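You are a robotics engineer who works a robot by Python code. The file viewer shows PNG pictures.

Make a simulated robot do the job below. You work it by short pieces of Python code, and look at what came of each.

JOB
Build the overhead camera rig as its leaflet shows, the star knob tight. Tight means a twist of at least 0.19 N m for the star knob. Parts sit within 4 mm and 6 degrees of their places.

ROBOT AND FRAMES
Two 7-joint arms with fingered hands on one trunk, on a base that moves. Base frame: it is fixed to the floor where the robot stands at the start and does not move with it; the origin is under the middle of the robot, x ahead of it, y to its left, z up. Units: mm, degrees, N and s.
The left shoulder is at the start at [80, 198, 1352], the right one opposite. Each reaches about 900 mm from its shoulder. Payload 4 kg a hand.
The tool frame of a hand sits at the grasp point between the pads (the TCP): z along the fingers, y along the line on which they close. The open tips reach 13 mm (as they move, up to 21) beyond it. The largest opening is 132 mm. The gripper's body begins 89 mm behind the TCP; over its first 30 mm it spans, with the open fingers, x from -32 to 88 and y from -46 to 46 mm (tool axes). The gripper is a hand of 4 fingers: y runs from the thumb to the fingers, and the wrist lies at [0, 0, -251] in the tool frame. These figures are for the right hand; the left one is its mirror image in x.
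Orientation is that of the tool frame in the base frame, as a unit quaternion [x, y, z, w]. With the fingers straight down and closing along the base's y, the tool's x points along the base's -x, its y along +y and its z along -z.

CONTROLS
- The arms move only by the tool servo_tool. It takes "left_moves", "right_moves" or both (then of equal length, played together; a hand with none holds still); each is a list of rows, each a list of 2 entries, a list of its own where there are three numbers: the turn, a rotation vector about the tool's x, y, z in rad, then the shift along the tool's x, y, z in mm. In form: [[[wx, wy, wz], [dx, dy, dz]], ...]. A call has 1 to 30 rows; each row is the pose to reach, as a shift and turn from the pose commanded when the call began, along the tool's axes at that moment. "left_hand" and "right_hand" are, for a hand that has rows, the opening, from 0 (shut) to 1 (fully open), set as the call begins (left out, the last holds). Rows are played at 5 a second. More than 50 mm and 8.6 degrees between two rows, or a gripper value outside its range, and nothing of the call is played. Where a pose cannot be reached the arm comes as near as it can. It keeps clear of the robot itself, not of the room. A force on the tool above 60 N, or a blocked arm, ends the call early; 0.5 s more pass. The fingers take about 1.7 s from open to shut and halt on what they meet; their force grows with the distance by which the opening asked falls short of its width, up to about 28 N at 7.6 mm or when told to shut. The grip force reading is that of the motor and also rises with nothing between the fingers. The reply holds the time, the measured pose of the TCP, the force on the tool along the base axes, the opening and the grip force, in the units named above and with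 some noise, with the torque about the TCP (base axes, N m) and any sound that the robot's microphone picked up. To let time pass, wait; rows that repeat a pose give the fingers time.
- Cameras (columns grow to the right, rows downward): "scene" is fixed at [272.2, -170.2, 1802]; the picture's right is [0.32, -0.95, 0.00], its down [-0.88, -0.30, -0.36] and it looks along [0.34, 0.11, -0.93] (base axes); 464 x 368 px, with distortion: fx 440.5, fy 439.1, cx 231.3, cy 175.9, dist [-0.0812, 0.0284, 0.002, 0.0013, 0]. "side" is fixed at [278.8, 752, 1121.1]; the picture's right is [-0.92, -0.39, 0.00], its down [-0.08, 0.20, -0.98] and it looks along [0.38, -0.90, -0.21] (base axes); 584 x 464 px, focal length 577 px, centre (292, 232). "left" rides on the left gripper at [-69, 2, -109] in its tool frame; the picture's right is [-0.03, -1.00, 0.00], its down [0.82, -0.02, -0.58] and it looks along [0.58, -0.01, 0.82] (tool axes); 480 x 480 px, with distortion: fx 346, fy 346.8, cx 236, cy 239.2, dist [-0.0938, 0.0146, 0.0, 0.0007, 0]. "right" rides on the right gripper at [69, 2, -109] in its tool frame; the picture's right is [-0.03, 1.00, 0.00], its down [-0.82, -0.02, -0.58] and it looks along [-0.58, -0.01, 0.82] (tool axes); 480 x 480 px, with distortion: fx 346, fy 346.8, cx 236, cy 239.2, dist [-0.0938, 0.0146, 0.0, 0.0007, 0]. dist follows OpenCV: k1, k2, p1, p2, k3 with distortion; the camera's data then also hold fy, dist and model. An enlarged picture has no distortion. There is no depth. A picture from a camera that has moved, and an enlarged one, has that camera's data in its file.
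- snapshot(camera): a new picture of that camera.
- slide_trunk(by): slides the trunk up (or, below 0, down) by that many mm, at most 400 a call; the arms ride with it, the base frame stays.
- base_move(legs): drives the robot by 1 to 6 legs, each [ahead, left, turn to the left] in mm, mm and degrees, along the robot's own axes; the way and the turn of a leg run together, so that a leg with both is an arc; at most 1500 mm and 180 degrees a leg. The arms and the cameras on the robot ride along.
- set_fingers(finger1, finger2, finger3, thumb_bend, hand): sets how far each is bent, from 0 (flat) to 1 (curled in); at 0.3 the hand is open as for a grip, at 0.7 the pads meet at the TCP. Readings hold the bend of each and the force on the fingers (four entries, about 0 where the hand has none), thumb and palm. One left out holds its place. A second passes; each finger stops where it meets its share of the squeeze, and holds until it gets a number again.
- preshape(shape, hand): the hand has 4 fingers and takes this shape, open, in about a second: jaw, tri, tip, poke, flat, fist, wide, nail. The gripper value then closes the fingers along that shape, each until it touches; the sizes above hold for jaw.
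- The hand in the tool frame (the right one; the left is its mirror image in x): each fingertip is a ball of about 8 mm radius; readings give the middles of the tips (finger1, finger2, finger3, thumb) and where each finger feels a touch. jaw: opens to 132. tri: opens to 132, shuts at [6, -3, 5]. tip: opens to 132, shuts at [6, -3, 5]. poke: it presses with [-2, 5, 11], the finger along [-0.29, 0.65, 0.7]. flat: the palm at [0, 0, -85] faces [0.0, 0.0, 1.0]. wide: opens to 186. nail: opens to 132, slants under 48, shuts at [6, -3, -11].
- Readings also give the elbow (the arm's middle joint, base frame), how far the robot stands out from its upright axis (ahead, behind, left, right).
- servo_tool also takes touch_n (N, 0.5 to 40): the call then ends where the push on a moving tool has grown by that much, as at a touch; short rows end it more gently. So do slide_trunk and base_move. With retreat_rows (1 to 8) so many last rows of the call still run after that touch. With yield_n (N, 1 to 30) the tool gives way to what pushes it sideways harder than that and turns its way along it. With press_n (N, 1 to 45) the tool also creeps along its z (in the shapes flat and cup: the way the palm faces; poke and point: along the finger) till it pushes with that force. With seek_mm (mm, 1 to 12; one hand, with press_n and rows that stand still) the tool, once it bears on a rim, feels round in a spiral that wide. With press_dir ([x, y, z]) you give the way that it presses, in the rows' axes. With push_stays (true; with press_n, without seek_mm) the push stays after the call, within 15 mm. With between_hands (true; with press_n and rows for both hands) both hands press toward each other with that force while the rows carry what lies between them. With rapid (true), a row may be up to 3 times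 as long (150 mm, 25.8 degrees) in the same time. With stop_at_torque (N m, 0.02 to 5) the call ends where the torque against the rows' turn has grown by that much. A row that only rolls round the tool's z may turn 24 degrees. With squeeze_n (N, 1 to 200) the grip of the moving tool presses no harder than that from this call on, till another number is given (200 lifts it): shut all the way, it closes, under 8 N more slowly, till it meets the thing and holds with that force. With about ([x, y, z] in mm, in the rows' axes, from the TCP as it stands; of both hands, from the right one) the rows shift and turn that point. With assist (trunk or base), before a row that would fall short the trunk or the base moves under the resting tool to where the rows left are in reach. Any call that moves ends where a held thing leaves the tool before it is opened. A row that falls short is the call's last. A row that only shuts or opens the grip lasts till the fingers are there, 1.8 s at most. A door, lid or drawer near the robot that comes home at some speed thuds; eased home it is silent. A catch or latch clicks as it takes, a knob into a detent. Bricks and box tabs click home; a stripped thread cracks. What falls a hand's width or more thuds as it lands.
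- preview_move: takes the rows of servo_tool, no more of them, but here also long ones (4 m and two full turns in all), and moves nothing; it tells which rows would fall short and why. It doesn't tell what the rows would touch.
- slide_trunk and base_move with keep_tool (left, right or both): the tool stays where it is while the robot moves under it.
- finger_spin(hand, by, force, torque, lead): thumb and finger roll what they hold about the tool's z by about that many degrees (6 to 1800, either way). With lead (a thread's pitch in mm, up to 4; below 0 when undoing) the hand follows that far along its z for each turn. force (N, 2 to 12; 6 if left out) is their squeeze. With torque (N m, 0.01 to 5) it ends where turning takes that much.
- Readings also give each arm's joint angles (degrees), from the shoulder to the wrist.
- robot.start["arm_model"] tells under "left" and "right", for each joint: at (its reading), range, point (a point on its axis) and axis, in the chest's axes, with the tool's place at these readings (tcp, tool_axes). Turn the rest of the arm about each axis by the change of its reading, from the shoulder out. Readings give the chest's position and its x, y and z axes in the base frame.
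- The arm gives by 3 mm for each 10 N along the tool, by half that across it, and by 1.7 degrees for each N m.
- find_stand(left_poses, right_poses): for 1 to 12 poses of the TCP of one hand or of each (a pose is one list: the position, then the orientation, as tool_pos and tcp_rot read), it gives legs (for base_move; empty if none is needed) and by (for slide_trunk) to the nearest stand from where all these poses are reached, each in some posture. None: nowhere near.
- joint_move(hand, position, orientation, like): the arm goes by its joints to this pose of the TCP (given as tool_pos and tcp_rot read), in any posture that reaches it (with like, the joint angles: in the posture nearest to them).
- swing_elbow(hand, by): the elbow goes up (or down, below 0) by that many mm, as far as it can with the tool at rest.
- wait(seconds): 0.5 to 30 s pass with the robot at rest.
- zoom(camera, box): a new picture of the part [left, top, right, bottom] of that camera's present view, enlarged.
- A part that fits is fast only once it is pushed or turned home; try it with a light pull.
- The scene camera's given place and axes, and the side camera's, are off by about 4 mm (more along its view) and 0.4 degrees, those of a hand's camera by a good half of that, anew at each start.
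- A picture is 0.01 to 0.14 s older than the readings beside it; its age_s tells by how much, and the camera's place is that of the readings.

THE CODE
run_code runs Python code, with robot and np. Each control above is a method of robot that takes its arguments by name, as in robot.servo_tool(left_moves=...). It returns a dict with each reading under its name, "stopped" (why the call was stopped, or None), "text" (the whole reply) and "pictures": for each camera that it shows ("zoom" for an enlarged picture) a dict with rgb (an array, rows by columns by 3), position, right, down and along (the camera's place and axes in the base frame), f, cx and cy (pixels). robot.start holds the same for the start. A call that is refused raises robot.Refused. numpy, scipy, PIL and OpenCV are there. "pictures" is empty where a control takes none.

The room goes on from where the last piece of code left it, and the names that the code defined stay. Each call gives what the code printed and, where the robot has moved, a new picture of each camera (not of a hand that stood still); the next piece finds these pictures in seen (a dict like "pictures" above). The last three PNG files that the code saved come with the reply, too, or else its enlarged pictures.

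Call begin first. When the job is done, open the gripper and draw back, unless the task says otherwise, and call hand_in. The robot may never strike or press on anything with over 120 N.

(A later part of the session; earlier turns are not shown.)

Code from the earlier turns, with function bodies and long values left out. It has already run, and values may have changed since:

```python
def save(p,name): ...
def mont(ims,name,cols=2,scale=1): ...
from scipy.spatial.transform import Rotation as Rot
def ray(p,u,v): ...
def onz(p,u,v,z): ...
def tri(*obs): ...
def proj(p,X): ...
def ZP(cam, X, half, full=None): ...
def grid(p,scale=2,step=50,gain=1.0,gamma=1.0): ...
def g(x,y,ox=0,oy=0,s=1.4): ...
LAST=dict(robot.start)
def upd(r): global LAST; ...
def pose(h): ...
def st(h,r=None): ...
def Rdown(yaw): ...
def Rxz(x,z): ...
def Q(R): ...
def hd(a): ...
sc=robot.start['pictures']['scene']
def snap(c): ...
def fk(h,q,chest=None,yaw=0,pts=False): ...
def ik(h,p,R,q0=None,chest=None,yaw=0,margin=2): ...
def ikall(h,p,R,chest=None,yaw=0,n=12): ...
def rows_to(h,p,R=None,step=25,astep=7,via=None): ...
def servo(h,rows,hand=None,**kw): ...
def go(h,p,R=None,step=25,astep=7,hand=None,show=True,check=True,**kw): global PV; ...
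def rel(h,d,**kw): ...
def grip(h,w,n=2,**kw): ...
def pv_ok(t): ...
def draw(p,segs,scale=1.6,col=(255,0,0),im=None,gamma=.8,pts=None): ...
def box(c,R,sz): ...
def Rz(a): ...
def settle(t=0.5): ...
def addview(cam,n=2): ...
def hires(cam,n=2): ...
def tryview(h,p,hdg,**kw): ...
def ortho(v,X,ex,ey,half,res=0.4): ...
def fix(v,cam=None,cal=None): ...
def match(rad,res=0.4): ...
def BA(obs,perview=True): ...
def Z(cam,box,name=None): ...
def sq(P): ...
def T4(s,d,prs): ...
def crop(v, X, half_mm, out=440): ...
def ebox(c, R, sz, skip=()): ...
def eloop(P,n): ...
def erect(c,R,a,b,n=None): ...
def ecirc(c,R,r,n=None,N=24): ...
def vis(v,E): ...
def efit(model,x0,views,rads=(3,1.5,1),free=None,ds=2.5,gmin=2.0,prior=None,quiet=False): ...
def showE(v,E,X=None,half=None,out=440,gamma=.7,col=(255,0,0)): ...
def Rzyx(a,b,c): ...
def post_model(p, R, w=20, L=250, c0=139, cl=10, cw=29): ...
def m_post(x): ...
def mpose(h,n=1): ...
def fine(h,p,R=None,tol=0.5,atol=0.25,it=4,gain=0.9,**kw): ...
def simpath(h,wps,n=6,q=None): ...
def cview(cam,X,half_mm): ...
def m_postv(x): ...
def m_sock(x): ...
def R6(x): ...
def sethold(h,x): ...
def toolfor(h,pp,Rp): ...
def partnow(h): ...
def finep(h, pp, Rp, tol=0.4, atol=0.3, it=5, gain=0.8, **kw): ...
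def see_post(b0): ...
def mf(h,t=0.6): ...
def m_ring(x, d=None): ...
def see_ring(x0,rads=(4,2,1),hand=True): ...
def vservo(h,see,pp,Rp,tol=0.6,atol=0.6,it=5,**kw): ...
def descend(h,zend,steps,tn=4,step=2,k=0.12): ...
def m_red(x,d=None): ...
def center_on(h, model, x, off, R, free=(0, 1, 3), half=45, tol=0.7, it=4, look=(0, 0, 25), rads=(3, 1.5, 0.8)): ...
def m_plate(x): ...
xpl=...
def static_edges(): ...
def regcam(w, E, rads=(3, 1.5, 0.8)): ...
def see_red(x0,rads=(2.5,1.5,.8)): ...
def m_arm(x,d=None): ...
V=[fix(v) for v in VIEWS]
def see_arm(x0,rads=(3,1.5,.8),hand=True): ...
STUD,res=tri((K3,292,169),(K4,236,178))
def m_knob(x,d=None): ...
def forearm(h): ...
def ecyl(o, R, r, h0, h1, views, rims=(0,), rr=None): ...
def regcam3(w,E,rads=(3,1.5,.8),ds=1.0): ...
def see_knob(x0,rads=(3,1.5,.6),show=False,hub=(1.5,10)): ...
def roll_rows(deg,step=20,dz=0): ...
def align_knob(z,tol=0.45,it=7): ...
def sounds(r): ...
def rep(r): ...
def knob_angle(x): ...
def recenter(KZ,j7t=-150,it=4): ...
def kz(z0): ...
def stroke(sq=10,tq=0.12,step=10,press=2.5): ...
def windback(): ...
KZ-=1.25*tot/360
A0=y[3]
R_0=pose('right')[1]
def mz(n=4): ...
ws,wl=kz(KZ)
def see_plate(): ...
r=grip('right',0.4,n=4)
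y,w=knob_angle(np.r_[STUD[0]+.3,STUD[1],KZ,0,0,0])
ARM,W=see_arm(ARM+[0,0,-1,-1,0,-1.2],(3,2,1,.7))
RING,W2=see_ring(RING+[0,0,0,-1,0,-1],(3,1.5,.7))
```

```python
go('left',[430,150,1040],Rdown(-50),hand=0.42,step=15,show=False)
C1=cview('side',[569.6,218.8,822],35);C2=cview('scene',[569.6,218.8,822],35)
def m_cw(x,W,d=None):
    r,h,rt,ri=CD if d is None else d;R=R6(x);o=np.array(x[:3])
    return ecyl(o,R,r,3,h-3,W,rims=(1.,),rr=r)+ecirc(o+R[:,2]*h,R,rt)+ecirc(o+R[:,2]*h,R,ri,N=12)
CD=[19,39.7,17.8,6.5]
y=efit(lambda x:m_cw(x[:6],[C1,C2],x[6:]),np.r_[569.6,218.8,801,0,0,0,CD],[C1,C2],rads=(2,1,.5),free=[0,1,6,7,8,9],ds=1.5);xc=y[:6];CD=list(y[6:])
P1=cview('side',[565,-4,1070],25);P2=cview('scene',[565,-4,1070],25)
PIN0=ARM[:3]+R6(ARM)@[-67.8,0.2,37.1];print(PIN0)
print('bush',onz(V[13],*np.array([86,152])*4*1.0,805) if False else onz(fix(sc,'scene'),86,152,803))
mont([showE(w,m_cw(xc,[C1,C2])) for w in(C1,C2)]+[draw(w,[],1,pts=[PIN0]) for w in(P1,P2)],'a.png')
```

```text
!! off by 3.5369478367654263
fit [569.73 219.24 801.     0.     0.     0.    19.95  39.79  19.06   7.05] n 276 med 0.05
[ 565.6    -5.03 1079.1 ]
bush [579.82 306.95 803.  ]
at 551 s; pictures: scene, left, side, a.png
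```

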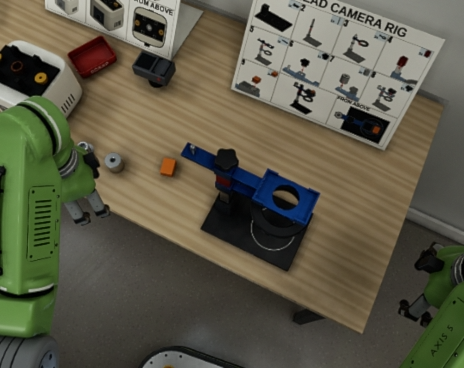

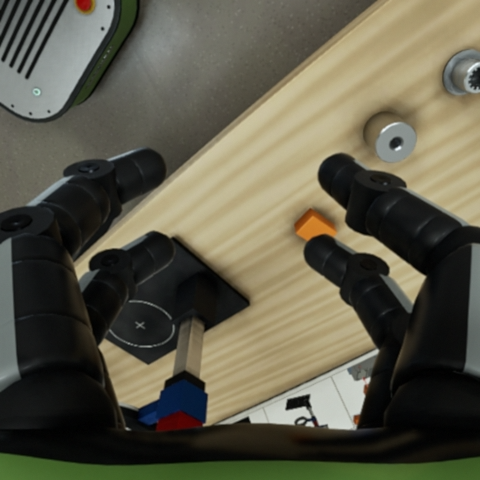

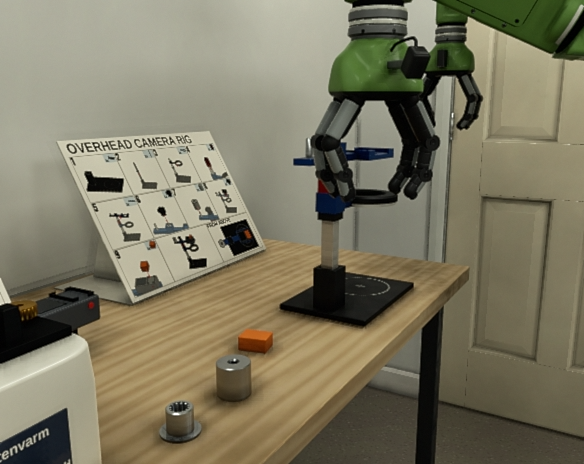

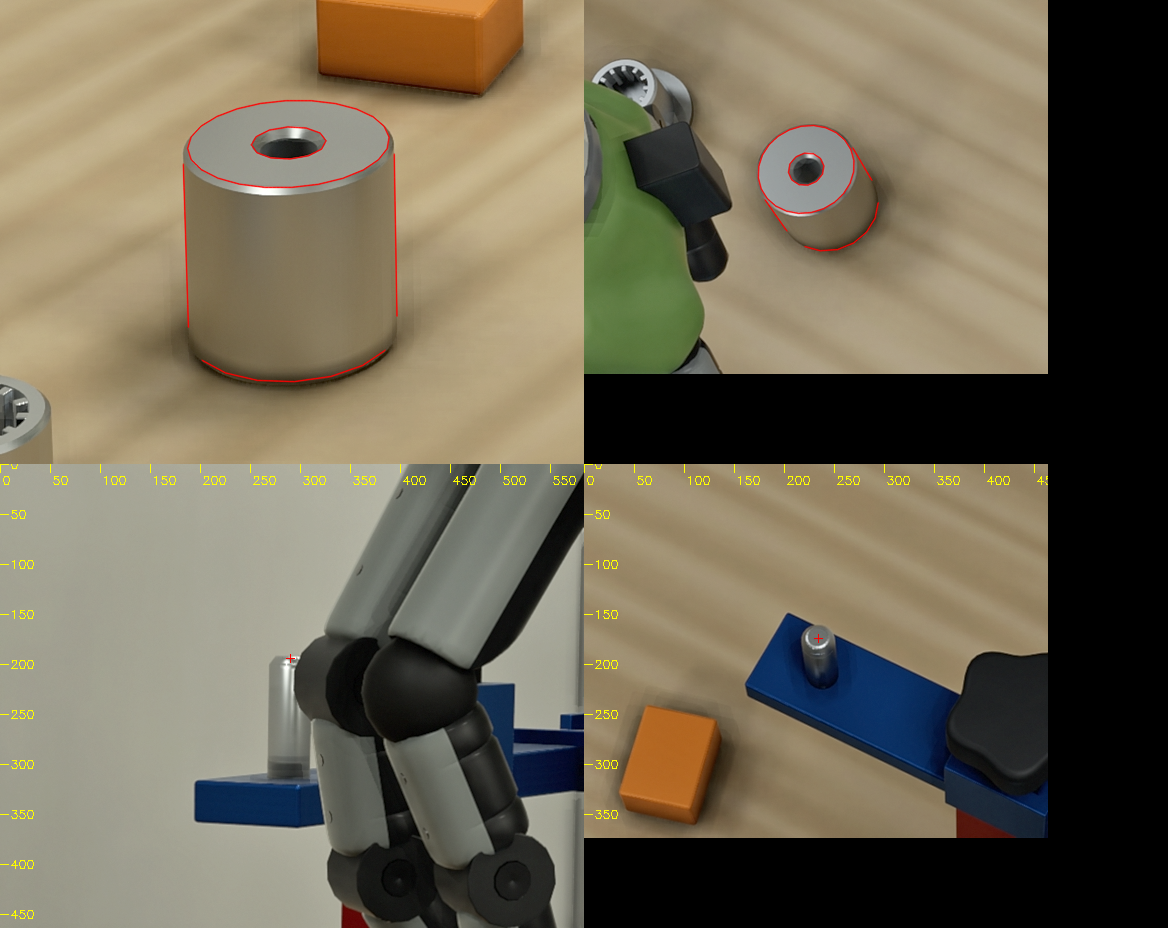

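```python
s0=fix(sc,'scene');print('machine',onz(s0,48,134,801),onz(s0,82,92,801))
upd(robot.slide_trunk(by=-45))
Rc=Rdown(-97.7)
go('left',[560,210,940],Rc,step=15,show=False)
go('left',[xc[0],xc[1],885],Rc,step=10)
def m_cwt(x): return ecirc(np.array(x[:3])+R6(x)[:,2]*CD[1],R6(x),CD[2],N=36)+ecirc(np.array(x[:3])+R6(x)[:,2]*CD[1],R6(x),CD[3],N=16)
x2,w=center_on('left',m_cwt,xc,np.array([0,0,70.]),Rc,free=(0,1),half=40,tol=1.5,it=3,look=(0,0,35))
x2,w=center_on('left',m_cwt,x2,np.array([0,0,34.]),Rc,free=(0,1),half=40,tol=1.0,it=4,look=(0,0,35))
r=grip('left',0.0,n=8,squeeze_n=22);st('left');print(r['left_fingertips'],r.get('left_touch'))
rel('left',[0,0,20],step=4,show=False);print(mf('left'),LAST['left_finger forces'])
p,R=pose('left');x0=np.r_[p-[0,0,34],0,0,0]
W=[cview('side',x0[:3]+[0,0,20],35),cview('left',x0[:3]+[0,0,35],40)]
x3=efit(lambda x:ecyl(x[:3],R6(x),CD[0],3,20,W[:1],rims=(1.,))+m_cwt(x),x0,W,rads=(3,1.5,.7),free=[0,1,2,4,5],ds=1.5);sethold('left',x3)
mont([showE(w,ecyl(x3[:3],R6(x3),CD[0],3,20,W[:1],rims=(1.,))+m_cwt(x3)) for w in W],'a.png')
```

```text
machine [595.3  423.55 801.  ] [735.36 394.14 801.  ]
  !! off by 3.4899856733230217
left t 557.0 stop: None | pos [571.1 218.6 884.1] x [-0.134, -0.991, -0.004] z [-0.001, 0.004, -1.0] 
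   F [0.4, -0.4, 0.0] M [-0.04, -0.01, 0.01] w 55.4 gf 0.1 ff [0.0, 0.0, 0.1, 0.0, 0.1, 0.1] q [17.3, 25.2, 30.8, 34.0, 144.7, 109.2, -60.0]
  err [ -1.56   1.47 -13.1 ] [-0.25 -0.06  0.  ]
  err [ 0.05 -0.33  0.7 ] [-0.25 -0.06  0.  ]
  err [  0.05  -0.32 -35.3 ] [-0.25 -0.06  0.  ]
  err [ 1.15 -0.19  0.6 ] [-0.25 -0.06  0.  ]
  err [-0.31  0.51 -0.2 ] [-0.25 -0.06  0.  ]
left t 565.4 stop: None | pos [568.5 218.7 835.3] x [-0.134, -0.991, -0.007] z [-0.001, 0.007, -1.0] 
   F [0.2, -0.1, -0.8] M [0.02, -0.01, -0.04] w 18.8 gf 15.2 ff [14.5, 13.9, 13.4, 0.0, 14.8, 0.0] q [17.4, 29.8, 21.1, 31.0, 149.7, 98.3, -55.0]
[[-18.4, 18.0, 4.9], [17.7, 16.5, 4.2], [17.7, -13.6, 4.9], [-18.3, -15.2, 5.6]] [[-14.4, 15.4, 5.2], [15.0, 11.2, 3.5], [15.3, -11.5, 4.9], [-16.2, -11.0, 5.0]]
[ 0.17 -0.13 -3.31] [21.7, 21.5, 20.7, 0.0, 22.8, 0.0]
fit [569.33 218.75 821.2    0.    -2.67   0.43] n 183 med 0.11
in hand [ 0.86  0.42 34.09]
at 567 s; pictures: scene, right, left, side, a.png
```

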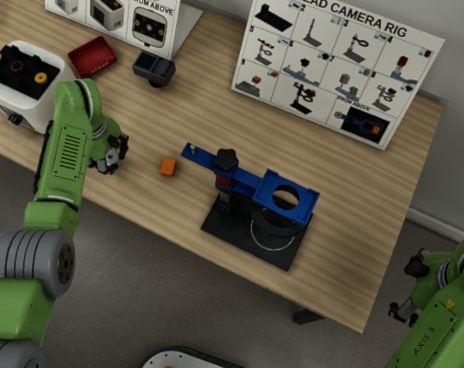

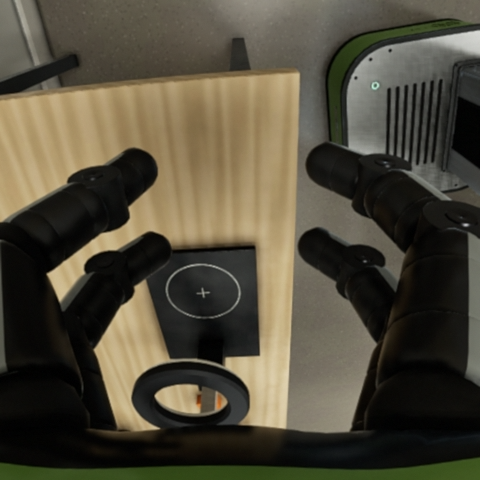

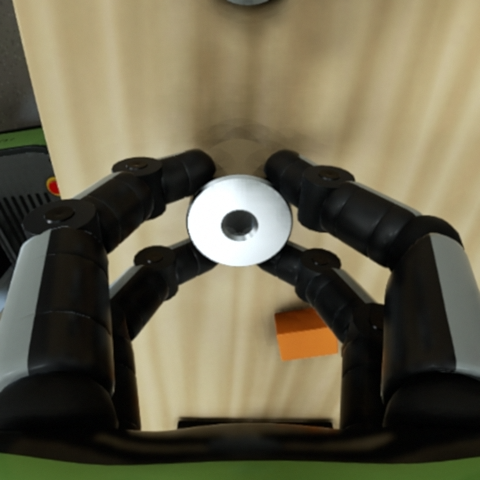

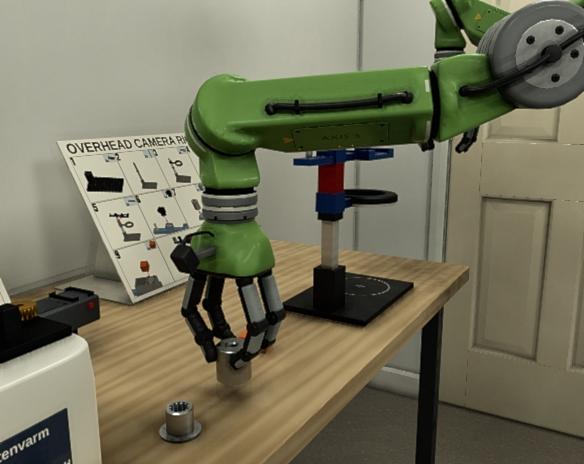

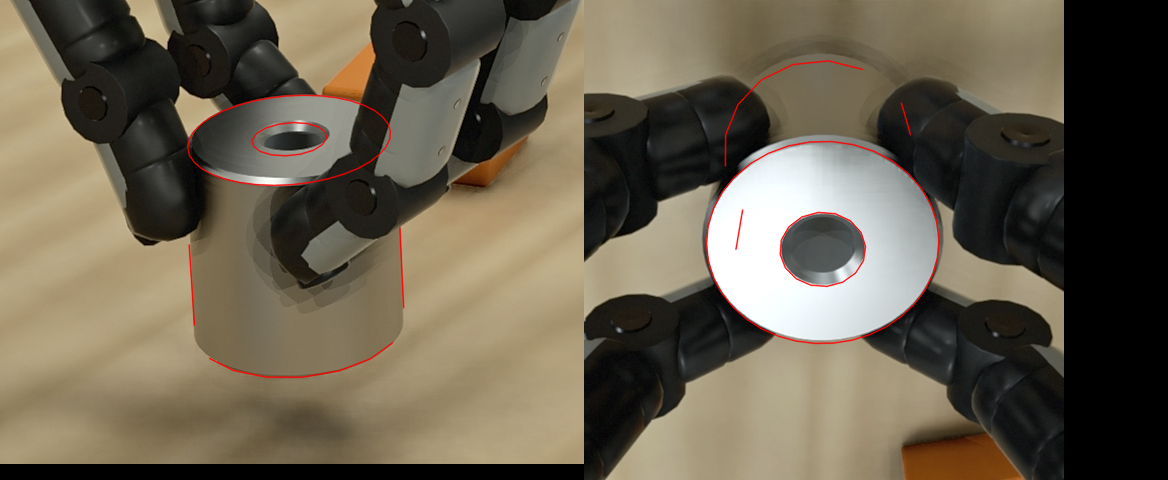

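```python
rel('left',[-5,-10,150],step=15,show=False)
upd(robot.slide_trunk(by=1428-LAST['chest position'][2]))
go('left',[565,150,1140],Rc,step=15,show=False)
def viewerR(hdg,tilt=35):
    a=np.radians(tilt);return Rxz(-(hd(hdg)*np.cos(a)+[0,0,np.sin(a)]),hd(hdg)*np.sin(a)-[0,0,np.cos(a)])
st('right')
simpath('right',[([420,-330,1070],Rdown(-150)),([390,-130,1050],viewerR(20))],n=3)
go('right',[420,-330,1065],Rdown(-150),show=False,hand=0.8)
go('right',[385,-130,1050],viewerR(20),step=15)
PIN=PIN0.copy()
ws=cview('side',PIN,30);wr=cview('right',PIN,36)
mont([draw(w,[],1,pts=[PIN0]) for w in(ws,wr)],'a.png')
```

```text
right t 573.4 stop: None | pos [ 441.8 -437.7 1081.9] x [-0.176, -0.984, -0.0] z [0.0, 0.0, -1.0] 
   F [0.7, -0.2, -0.1] M [0.01, -0.02, -0.01] w 53.7 gf 0.1 ff [0.0, 0.0, 0.0, 0.1, 0.1, 0.1] q [15.0, -22.3, 87.7, 50.3, 113.7, 155.3, -71.3]
[ 10 -25  85  57 109 161 -54] 0.0
[  4 -28  84  61 108 162 -34] 0.0
[ -1 -30  84  63 108 162 -11] 0.0
[-10 -31  65  91 121 150  13] 0.0
[-23 -31  50 108 133 129  42] 0.0
[-39 -30  39 114 135 108  71] 0.0
  !! off by 3.4899856733230594
right t 580.3 stop: None | pos [ 387.1 -131.4 1049.1] x [-0.766, -0.283, -0.577] z [0.542, 0.197, -0.817] 
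   F [0.6, -0.1, 0.6] M [0.0, -0.03, 0.0] w 104.5 gf 0.0 ff [0.0, 0.1, 0.0, 0.0, 0.0, 0.0] q [-39.2, -33.3, 41.1, 112.9, 135.9, 105.1, 73.2]
at 580 s; pictures: scene, right, left, side, a.png
```

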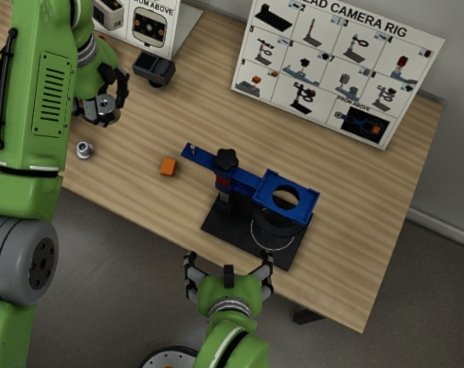

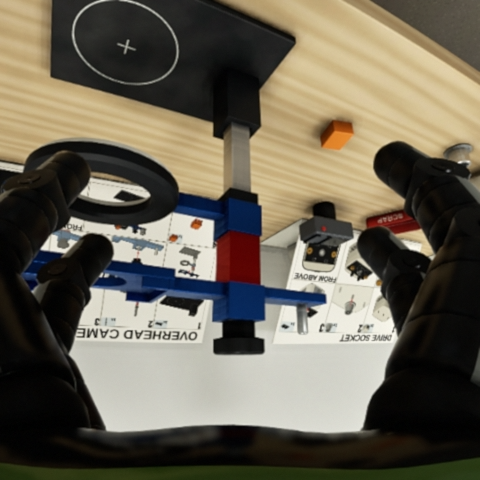

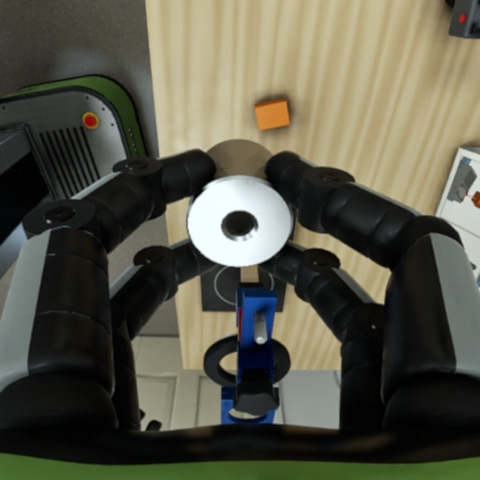

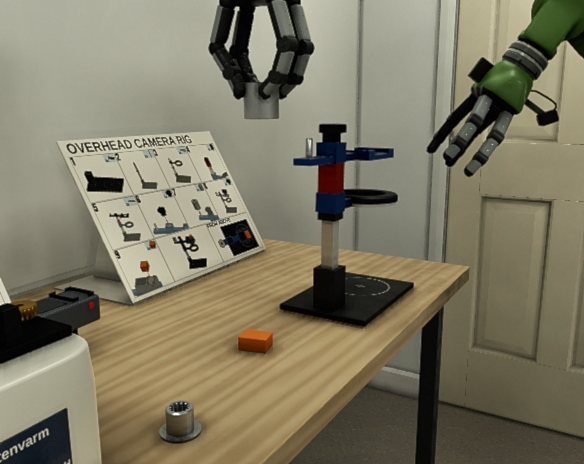

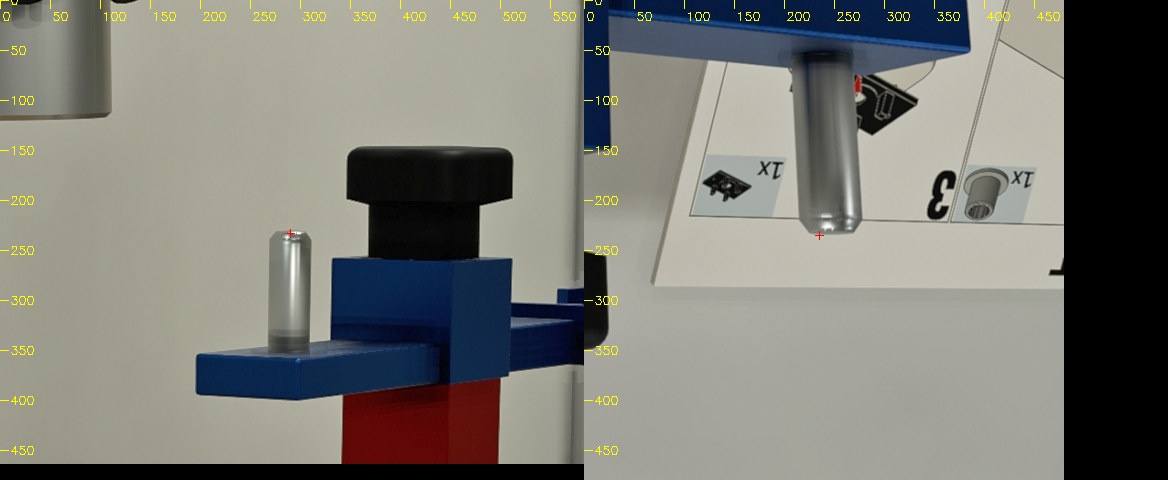

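```python
RPIN=Rot.from_rotvec(np.cross([0,0,1],R6(ARM)[:,2])).as_matrix();PIN=PIN0+[0,0,0.5]
def see_cw(x0,rads=(3,1.5,.6),show=False):
    c=PIN+[0,0,5]
    wr=cview('right',c,38);ws=cview('side',c,30)
    wr,d=regcam3(wr,ecyl(PIN,RPIN,4.9,-24,-3,[wr],rims=())+ecyl(PIN,RPIN,3.5,0,1,[wr],rims=(0,))[2:])
    W=[ws,wr];m=lambda x:ecyl(x[:3],R6(x),CD[0],2.5,19,W,rims=(0,),rr=CD[0]-1)
    x=efit(m,x0,W,rads=rads,free=[0,1,2,4,5],ds=1.0)
    if show: mont([showE(w,m(x)+ecyl(PIN,RPIN,4.9,-24,-2,W,rims=()),gamma=.7) for w in W],'a.png')
    return x,W
x0=partnow('left');x0[4:]=0;sethold('left',x0)
tp,tR=toolfor('left',PIN+[0,0,22],RPIN);go('left',tp+[0,30,8],tR,step=15,show=False);go('left',tp,tR,step=8,touch_n=4)
x,W=see_cw(partnow('left'),(5,3,1.5,.6),show=True);print(partnow('left'))
```

```text
in hand [ 0.86  0.42 34.09]
left t 585.2 stop: None | pos [ 567.3   -5.  1135.3] x [-0.13, -0.991, -0.027] z [0.009, 0.026, -1.0] 
   F [0.4, 0.1, -4.1] M [-0.01, 0.0, -0.01] w 18.8 gf 22.5 ff [24.3, 25.3, 25.4, 0.1, 28.1, 0.1] q [-8.0, 16.2, 70.2, 27.5, 116.1, 150.3, -62.4]
fit [ 567.19   -5.52 1100.78    0.27    1.97   -0.32] n 139 med 0.06
[ 567.07   -4.9  1101.19    0.27    1.75   -0.45]
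at 585 s; pictures: scene, left, side, a.png
```

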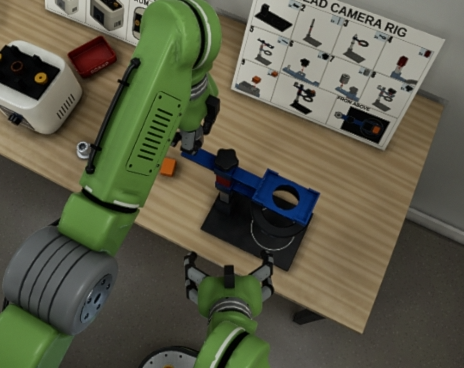

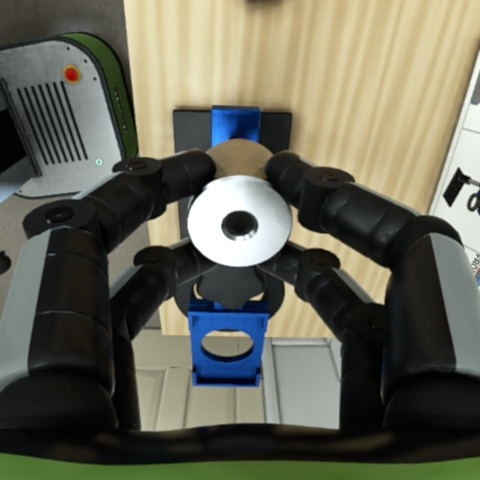

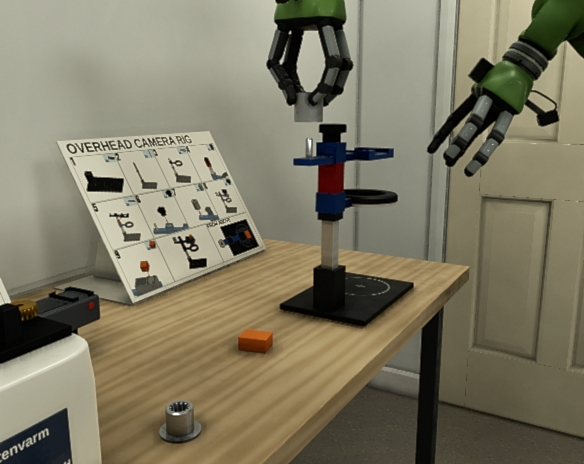

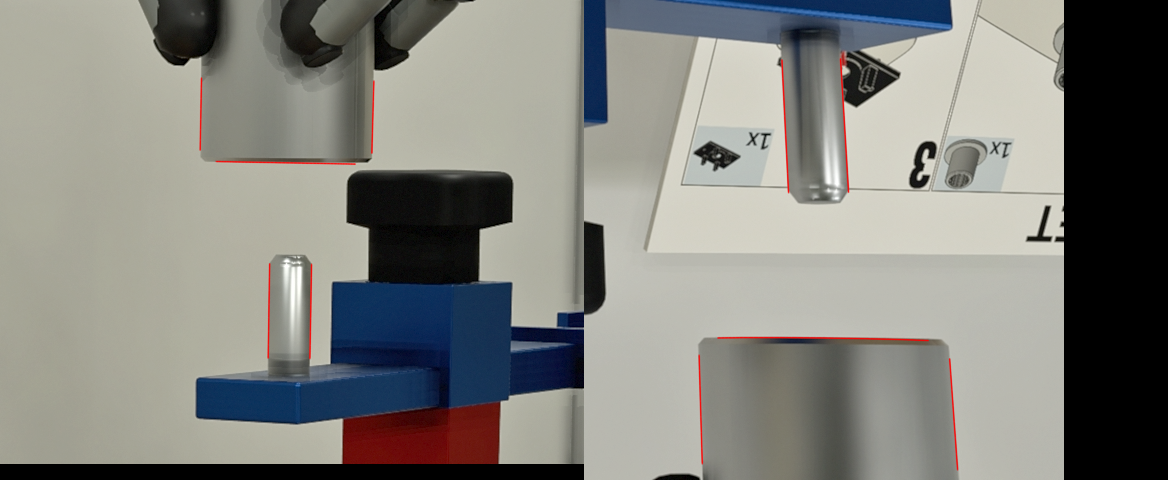

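```python
sethold('left',x)
x,W=vservo('left',see_cw,PIN+[0,0,3],RPIN,tol=0.7,atol=1.0,it=6,touch_n=3)
if np.linalg.norm(x[:2]-PIN[:2])<1.3:
    r=descend('left',1047,[11,12,12],tn=3.5,step=1.5)
ws=cview('side',PIN,30);wr=cview('right',PIN,45);mont([ws,np.rot90(wr['rgb'],2)],'a.png')
```

```text
in hand [ 1.47  0.22 34.49]
fit [ 567.19   -5.52 1100.78    0.28    1.97   -0.32] n 140 med 0.06
in hand [ 1.47  0.22 34.49]
  visual err [ 1.59 -0.49 18.18] [ 0.41 -0.26  0.28]
finep 0 err [-1.82 -1.36  0.69] ang [-0.04  0.26  0.2 ]
fit [ 564.99   -4.97 1082.45    0.2     1.56    0.37] n 140 med 0.05
in hand [-0.08 -0.79 35.36]
  visual err [-0.62  0.06 -0.15] [0.   0.44 0.2 ]
  F [-0.43  0.65 -4.11] M [-0.01, -0.01, -0.01] part [ 566.59   -3.67 1070.65    0.19    1.56    0.37]
  F [ 0.24  0.44 -3.69] M [0.0, 0.01, -0.02] part [ 566.39   -4.67 1058.15    0.19    1.56    0.37]
left t 595.9 stop: stopped in row 8 (left hand): the force on the tool changed by as much as was asked; the commanded pose now lies on the row's line, as far along as the tool got | pos [ 566.7   -5.2 1085.7] x [-0.131, -0.991, -0.018] z [-0.0, 0.018, -1.0] 
   F [-0.4, 0.8, -2.7] M [0.01, -0.02, 0.02] w 18.8 gf 22.7 ff [25.3, 26.2, 25.9, 0.0, 28.4, 0.0] q [-7.6, 14.2, 62.0, 34.5, 122.1, 143.8, -57.2]
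  F [ 0.44  0.83 -2.97] M [0.02, -0.03, 0.01] part [ 565.79   -5.57 1052.15    0.19    1.56    0.37]
at 596 s; pictures: scene, left, side, a.png
```

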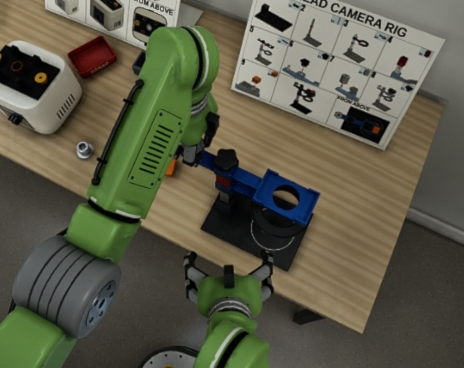

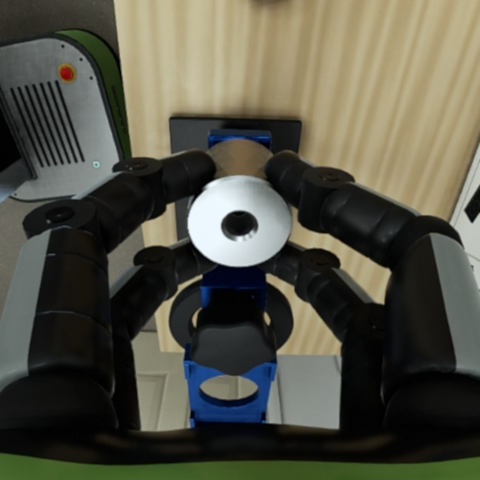

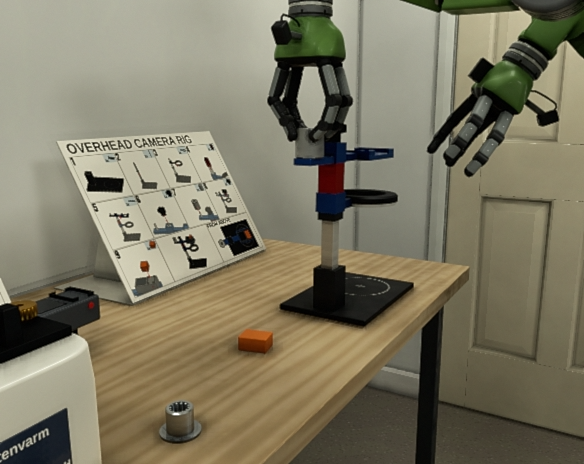

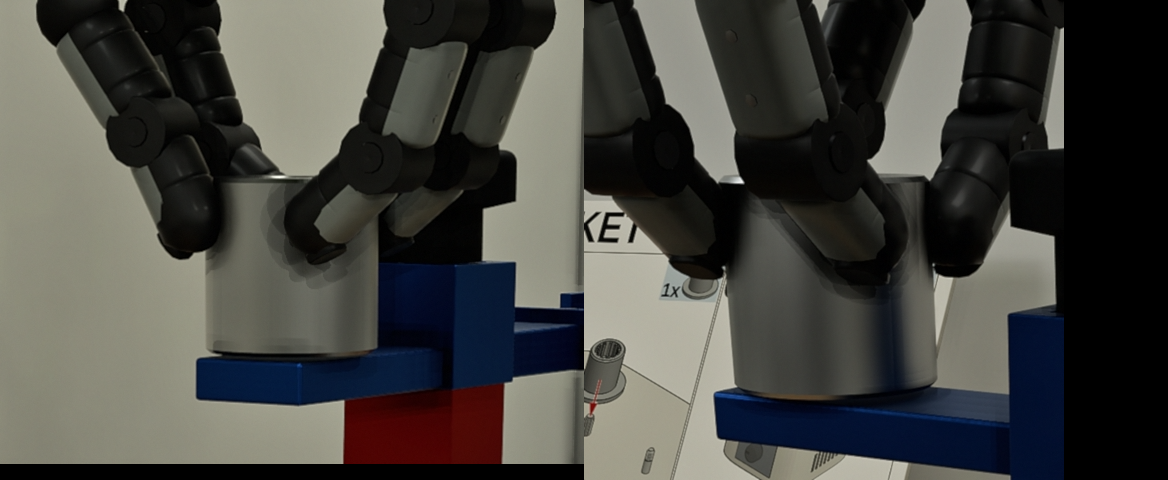

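```python
r=rel('left',[0,0,-1.2],show=False,check=False);print(mf('left'))
grip('left',0.4,n=4)
rel('left',[0,0,45],step=8,touch_n=3,show=False)
go('left',[540,130,1135],None,show=False)
ARM,W=see_arm(ARM,(3,2,1,.7))
M1=cview('scene',[832,225,860],60);M2=cview('side',[832,225,860],60)
mont([showE(W[0],m_arm(ARM)),grid(M1,1.2,gamma=.6),grid(M2,1,gamma=.6),grid(crop(V[11],[832,225,860],65,460),1,gamma=.6)],'a.png')
```

```text
[-0.4  -0.04 -3.13]
fit [ 555.64  -69.07 1038.86  -97.25   -2.8     1.24] n 366 med 0.17
at 604 s; pictures: scene, left, side, a.png
```

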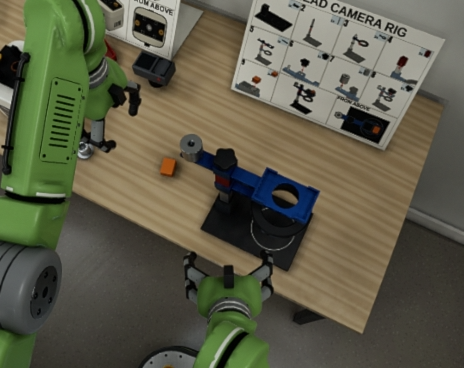

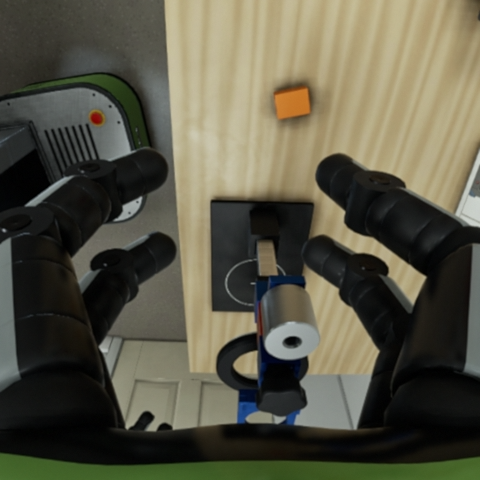

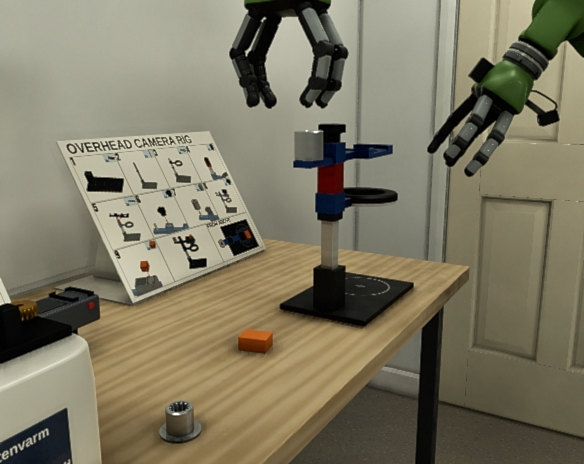

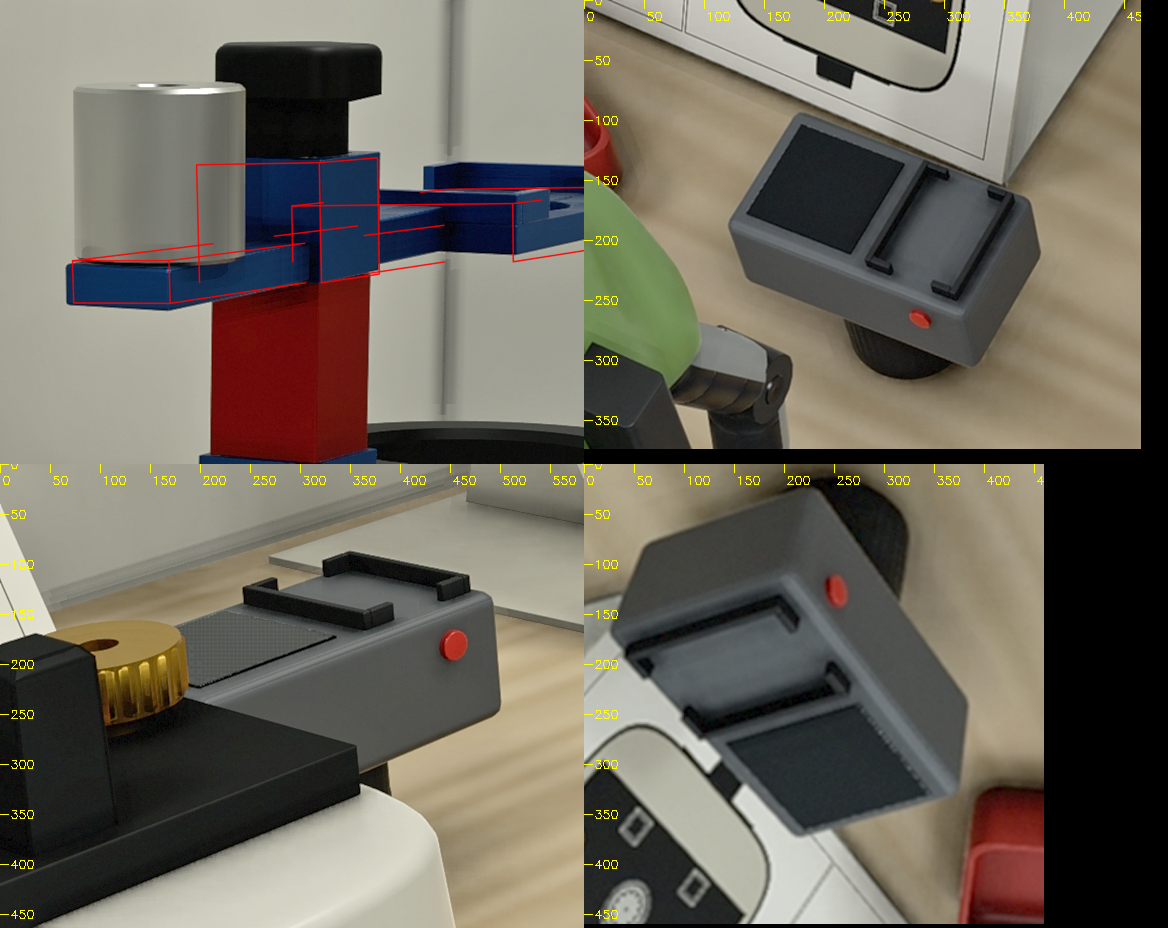

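```python
def see_cradle(x0,rads=(4,2,1,.7),extra=()):
    ex=R6(x0)[:,0]
    W=[cview('side',x0[:3]+[0,0,10],45),cview('side',x0[:3]+ex*110,50),cview('scene',x0[:3]+ex*120,70)]+list(extra)
    return efit(m_arm,x0,W,rads=rads),W
ARM,W=see_cradle(np.array([555.7,-68.5,1040,-97.8,-0.2,-0.3]))
MD=[95,54,36,21,39]
def m_cam(x,d=None):
    L,Wd,H,lr,lh=MD if d is None else d;R=R6(x);o=np.array(x[:3]);z=R[:,2]
    return ebox(o+z*H/2,R,[L,Wd,H])
def m_camtop(x,t=None):
    sx,sl,sw,hx,hl,hw,hh,H=MT if t is None else t;R=R6(x);o=np.array(x[:3]);z=R[:,2]
    E=erect(o+R@[sx,0,H],R,sl,sw)
    for s in(1,-1):
        E.append((o+R@[hx+s*hl/2,-hw/2,H+hh],o+R@[hx+s*hl/2,hw/2,H+hh],[z]))
        for t_ in(1,-1): E.append((o+R@[hx+s*hl/2,t_*hw/2,H+hh],o+R@[hx+s*(hl/2-9),t_*hw/2,H+hh],[z]))
    return E
def t2(a,b): return tri((M1,*g(*a,584,0,1.2)),(M2,b[0],b[1]-464))
for a,b in[((853,252),(335,636)),((868,262),(394,606)),((957,291),(469,578)),((1013,196),(349,552)),((926,161),(244,592)),((920,319),(453,645)),((905,163),(222,613))]: print(t2(a,b))
cs=[onz(M1,*g(*a,584,0,1.2),877) for a in[(798,112),(1030,199),(962,313),(728,222)]];c,a=sq(cs)
VM=[M1,M2,V[0],V[11],V[8]]
y=efit(lambda x:m_cam(x[:6],list(x[6:])+[21,39]),np.r_[c[:2],841,a-90,0,0,95,54,36],VM,rads=(3,2,1,.7),free=[0,1,2,3,6,7,8]);xm=y[:6];MD[:3]=y[6:]
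mont([showE(W[1],m_arm(ARM)),showE(M1,m_cam(xm)),showE(M2,m_cam(xm)),showE(V[11],m_cam(xm),xm[:3]+[0,0,10],70)],'a.png')
```

```text
fit [ 555.89  -69.61 1040.13  -97.88   -0.35   -0.54] n 560 med 0.13
(array([810.13, 217.75, 876.57]), array([0.08, 0.08]))
(array([802.06, 207.09, 883.36]), array([1.96, 1.96]))
(array([804.19, 175.38, 880.15]), array([0.57, 0.57]))
(array([848.08, 171.65, 880.38]), array([0.35, 0.35]))
(array([851.99, 206.32, 879.47]), array([0.24, 0.24]))
(array([797.96, 189.19, 866.27]), array([0.1, 0.1]))
(array([851.19, 214.67, 876.22]), array([0.07, 0.07]))
  centre [828.89 215.42 877.  ] sides [92.75 52.1  92.75 51.51] yaw -5.60
fit [829.54 216.59 841.68 -95.4    0.     0.    92.87  54.2   33.51] n 571 med 0.18
at 604 s; pictures: a.png
```

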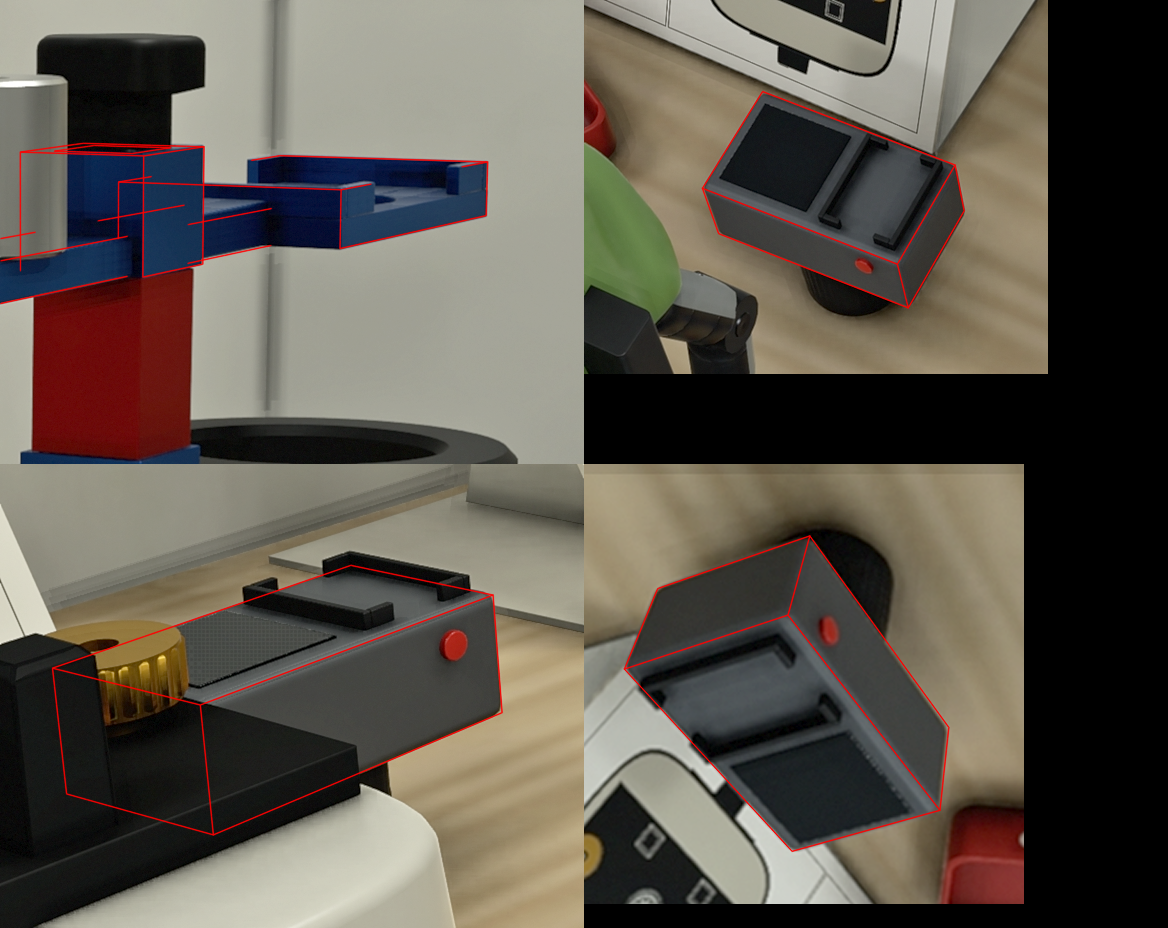

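```python
go('right',[420,-330,1065],Rdown(-150),show=False,hand=0.4)
go('right',[440,-440,1080],Rdown(-150),show=False)
go('right',[400,-560,1085],Rdown(-150),show=False)
r=upd(robot.base_move(legs=[[0,150,0],[230,0,0]]));print(r['stopped'],r['robot x, y, heading'],r['chest position']);st('right');st('left')
upd(robot.slide_trunk(by=-30))
Rm=Rdown(xm[3]);offm=-9*hd(xm[3])
go('left',xm[:3]+offm+[-15,0,130],Rm,hand=0.56,step=15,show=False)
go('left',xm[:3]+offm+[0,0,75],Rm,step=10)
w=cview('left',xm[:3]+[0,0,30],75)
MT=[-21,42,42,26,34,46,5,34.8]
y=efit(lambda x:m_camtop(xm,list(x)+[34.8]),MT[:7],[M1,M2,V[0],V[11]],rads=(3,2,1,.6),ds=1.5);MT=list(y)+[34.8]
m_cam2=lambda x:m_cam(x)+m_camtop(x)
x2=efit(m_cam2,xm,[w],rads=(3,1.5,.7),free=[0,1,3])
mont([showE(w,m_cam2(x2),gamma=.6),showE(M1,m_camtop(xm),gamma=.6)],'a.png')
```

```text
!! off by 4.549725266430934
None [208.9, 10.8, 0.2] [211.3, 11.7, 1431.2]
right t 614.1 stop: None | pos [ 632.3 -406.5 1085.7] x [-0.867, -0.499, 0.005] z [-0.006, 0.0, -1.0] 
   F [0.4, 0.2, 0.2] M [0.04, -0.03, 0.02] w 52.0 gf 0.1 ff [0.0, 0.0, 0.0, 0.0, 0.0, 0.0] q [32.9, -19.9, 89.7, 44.0, 117.3, 150.8, -35.4]
left t 614.1 stop: None | pos [ 773.1  278.5 1134.3] x [-0.131, -0.991, -0.018] z [-0.0, 0.018, -1.0] 
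   F [-0.7, 0.4, -0.4] M [0.0, 0.02, 0.01] w 54.7 gf 0.2 ff [0.0, 0.0, 0.0, 0.0, 0.0, 0.0] q [7.8, 7.9, 82.4, 22.8, 118.4, 148.5, -76.3]
left t 620.2 stop: None | pos [830.2 227.3 915.3] x [-0.102, -0.995, 0.0] z [-0.008, 0.0, -1.0] 
   F [0.0, 0.5, 0.1] M [0.03, 0.02, 0.02] w 71.9 gf 0.0 ff [0.0, 0.1, 0.0, 0.0, 0.0, 0.1] q [1.8, 25.7, 34.4, 31.5, 143.4, 112.0, -44.2]
fit [-20.74  41.95  42.22  26.18  33.41  45.82   4.65] n 613 med 0.15
fit [829.32 217.2  841.68 -95.42   0.     0.  ] n 210 med 0.11
at 620 s; pictures: scene, right, left, side, a.png
```

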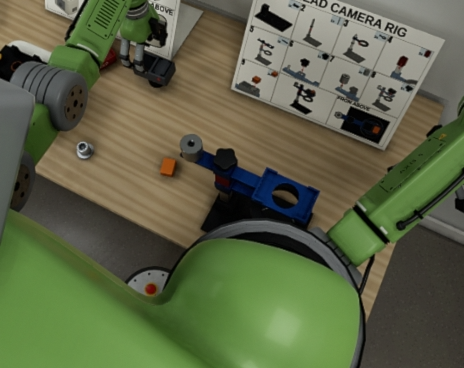

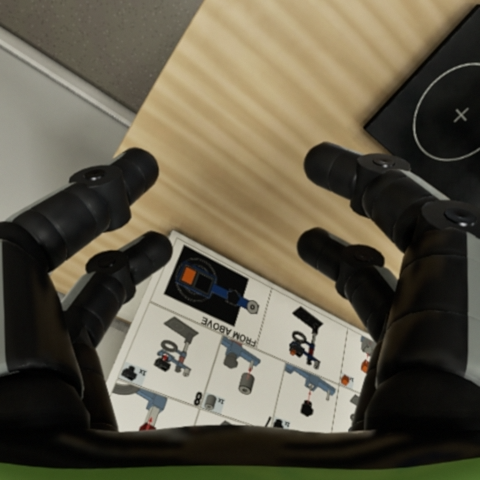

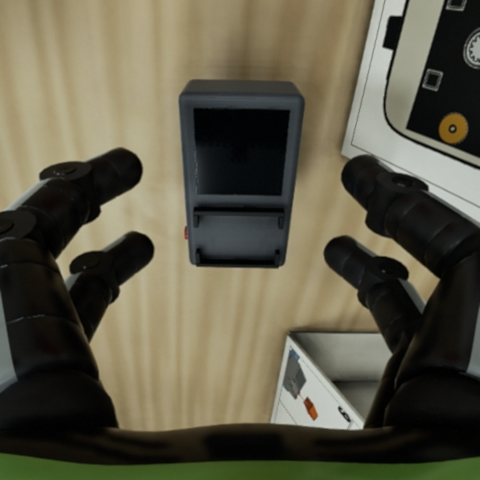

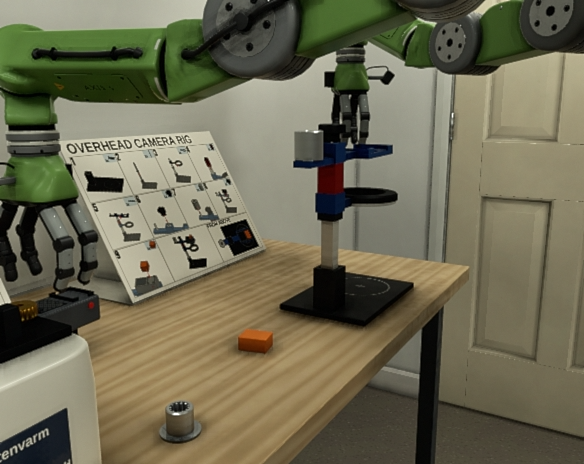

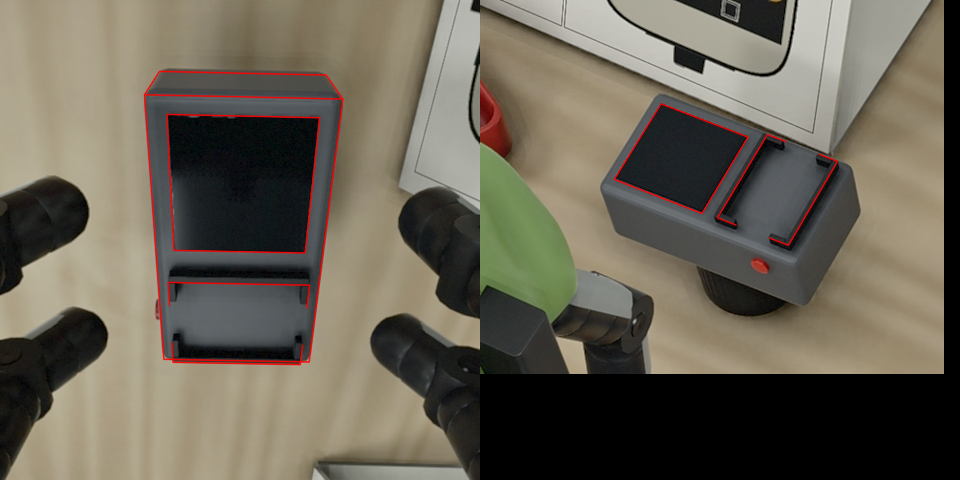

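```python
x2,w=center_on('left',m_cam2,x2,offm+[0,0,55.],Rm,half=75,tol=1.5,it=3,look=(0,0,30))
x2,w=center_on('left',m_cam2,x2,offm+[0,0,22.5],Rm,half=75,tol=1.0,it=4,look=(0,0,30))
r=grip('left',0.2,n=8,squeeze_n=20);st('left');print(r['left_fingertips'],r.get('left_touch'),sounds(r))
rel('left',[0,0,25],step=4,show=False);print(mf('left'),LAST['left_finger forces'],LAST['left_moment'])
p,R=pose('left');x0=np.r_[p-offm-[0,0,22.5],x2[3:]]
W=[cview('side',x0[:3]+[0,0,10],60),cview('left',x0[:3]+[0,0,30],75)]
x3=efit(m_cam2,x0,W,rads=(3,1.5,.7));sethold('left',x3)
mont([showE(w,m_cam2(x3),gamma=.6) for w in W],'a.png')
```

```text
err [ -0.02  -1.15 -18.62] [-0.02 -0.49  0.44]
  err [-0.29 -0.25 -2.42] [-0.09 -0.24  0.44]
  err [ -0.34  -0.22 -34.92] [-0.09 -0.24  0.44]
  err [ 0.   -0.5   1.38] [-0.09 -0.24  0.44]
left t 627.2 stop: None | pos [830.4 225.9 862.4] x [-0.102, -0.995, -0.001] z [-0.004, 0.002, -1.0] 
   F [0.7, 0.3, 0.3] M [-0.05, -0.03, 0.01] w 50.9 gf 19.8 ff [17.8, 17.3, 17.0, 0.1, 18.0, 0.0] q [1.7, 30.7, 23.4, 29.2, 149.0, 100.4, -38.4]
[[-18.5, 33.5, 4.9], [18.2, 33.4, 5.4], [17.5, -33.3, 4.8], [-17.4, -32.8, 4.5]] [[-17.8, 28.2, 4.5], [18.2, 28.1, 5.6], [17.9, -27.6, 5.1], [-17.6, -27.9, 5.3]] []
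[ 0.03 -0.12 -3.28] [17.8, 17.2, 17.1, 0.0, 18.0, 0.0] [0.02, -0.03, 0.01]
fit [829.05 217.83 866.23 -95.56  -0.24   0.46] n 334 med 0.13
in hand [ 8.79 -0.26 20.88]
at 630 s; pictures: scene, left, side, a.png
```

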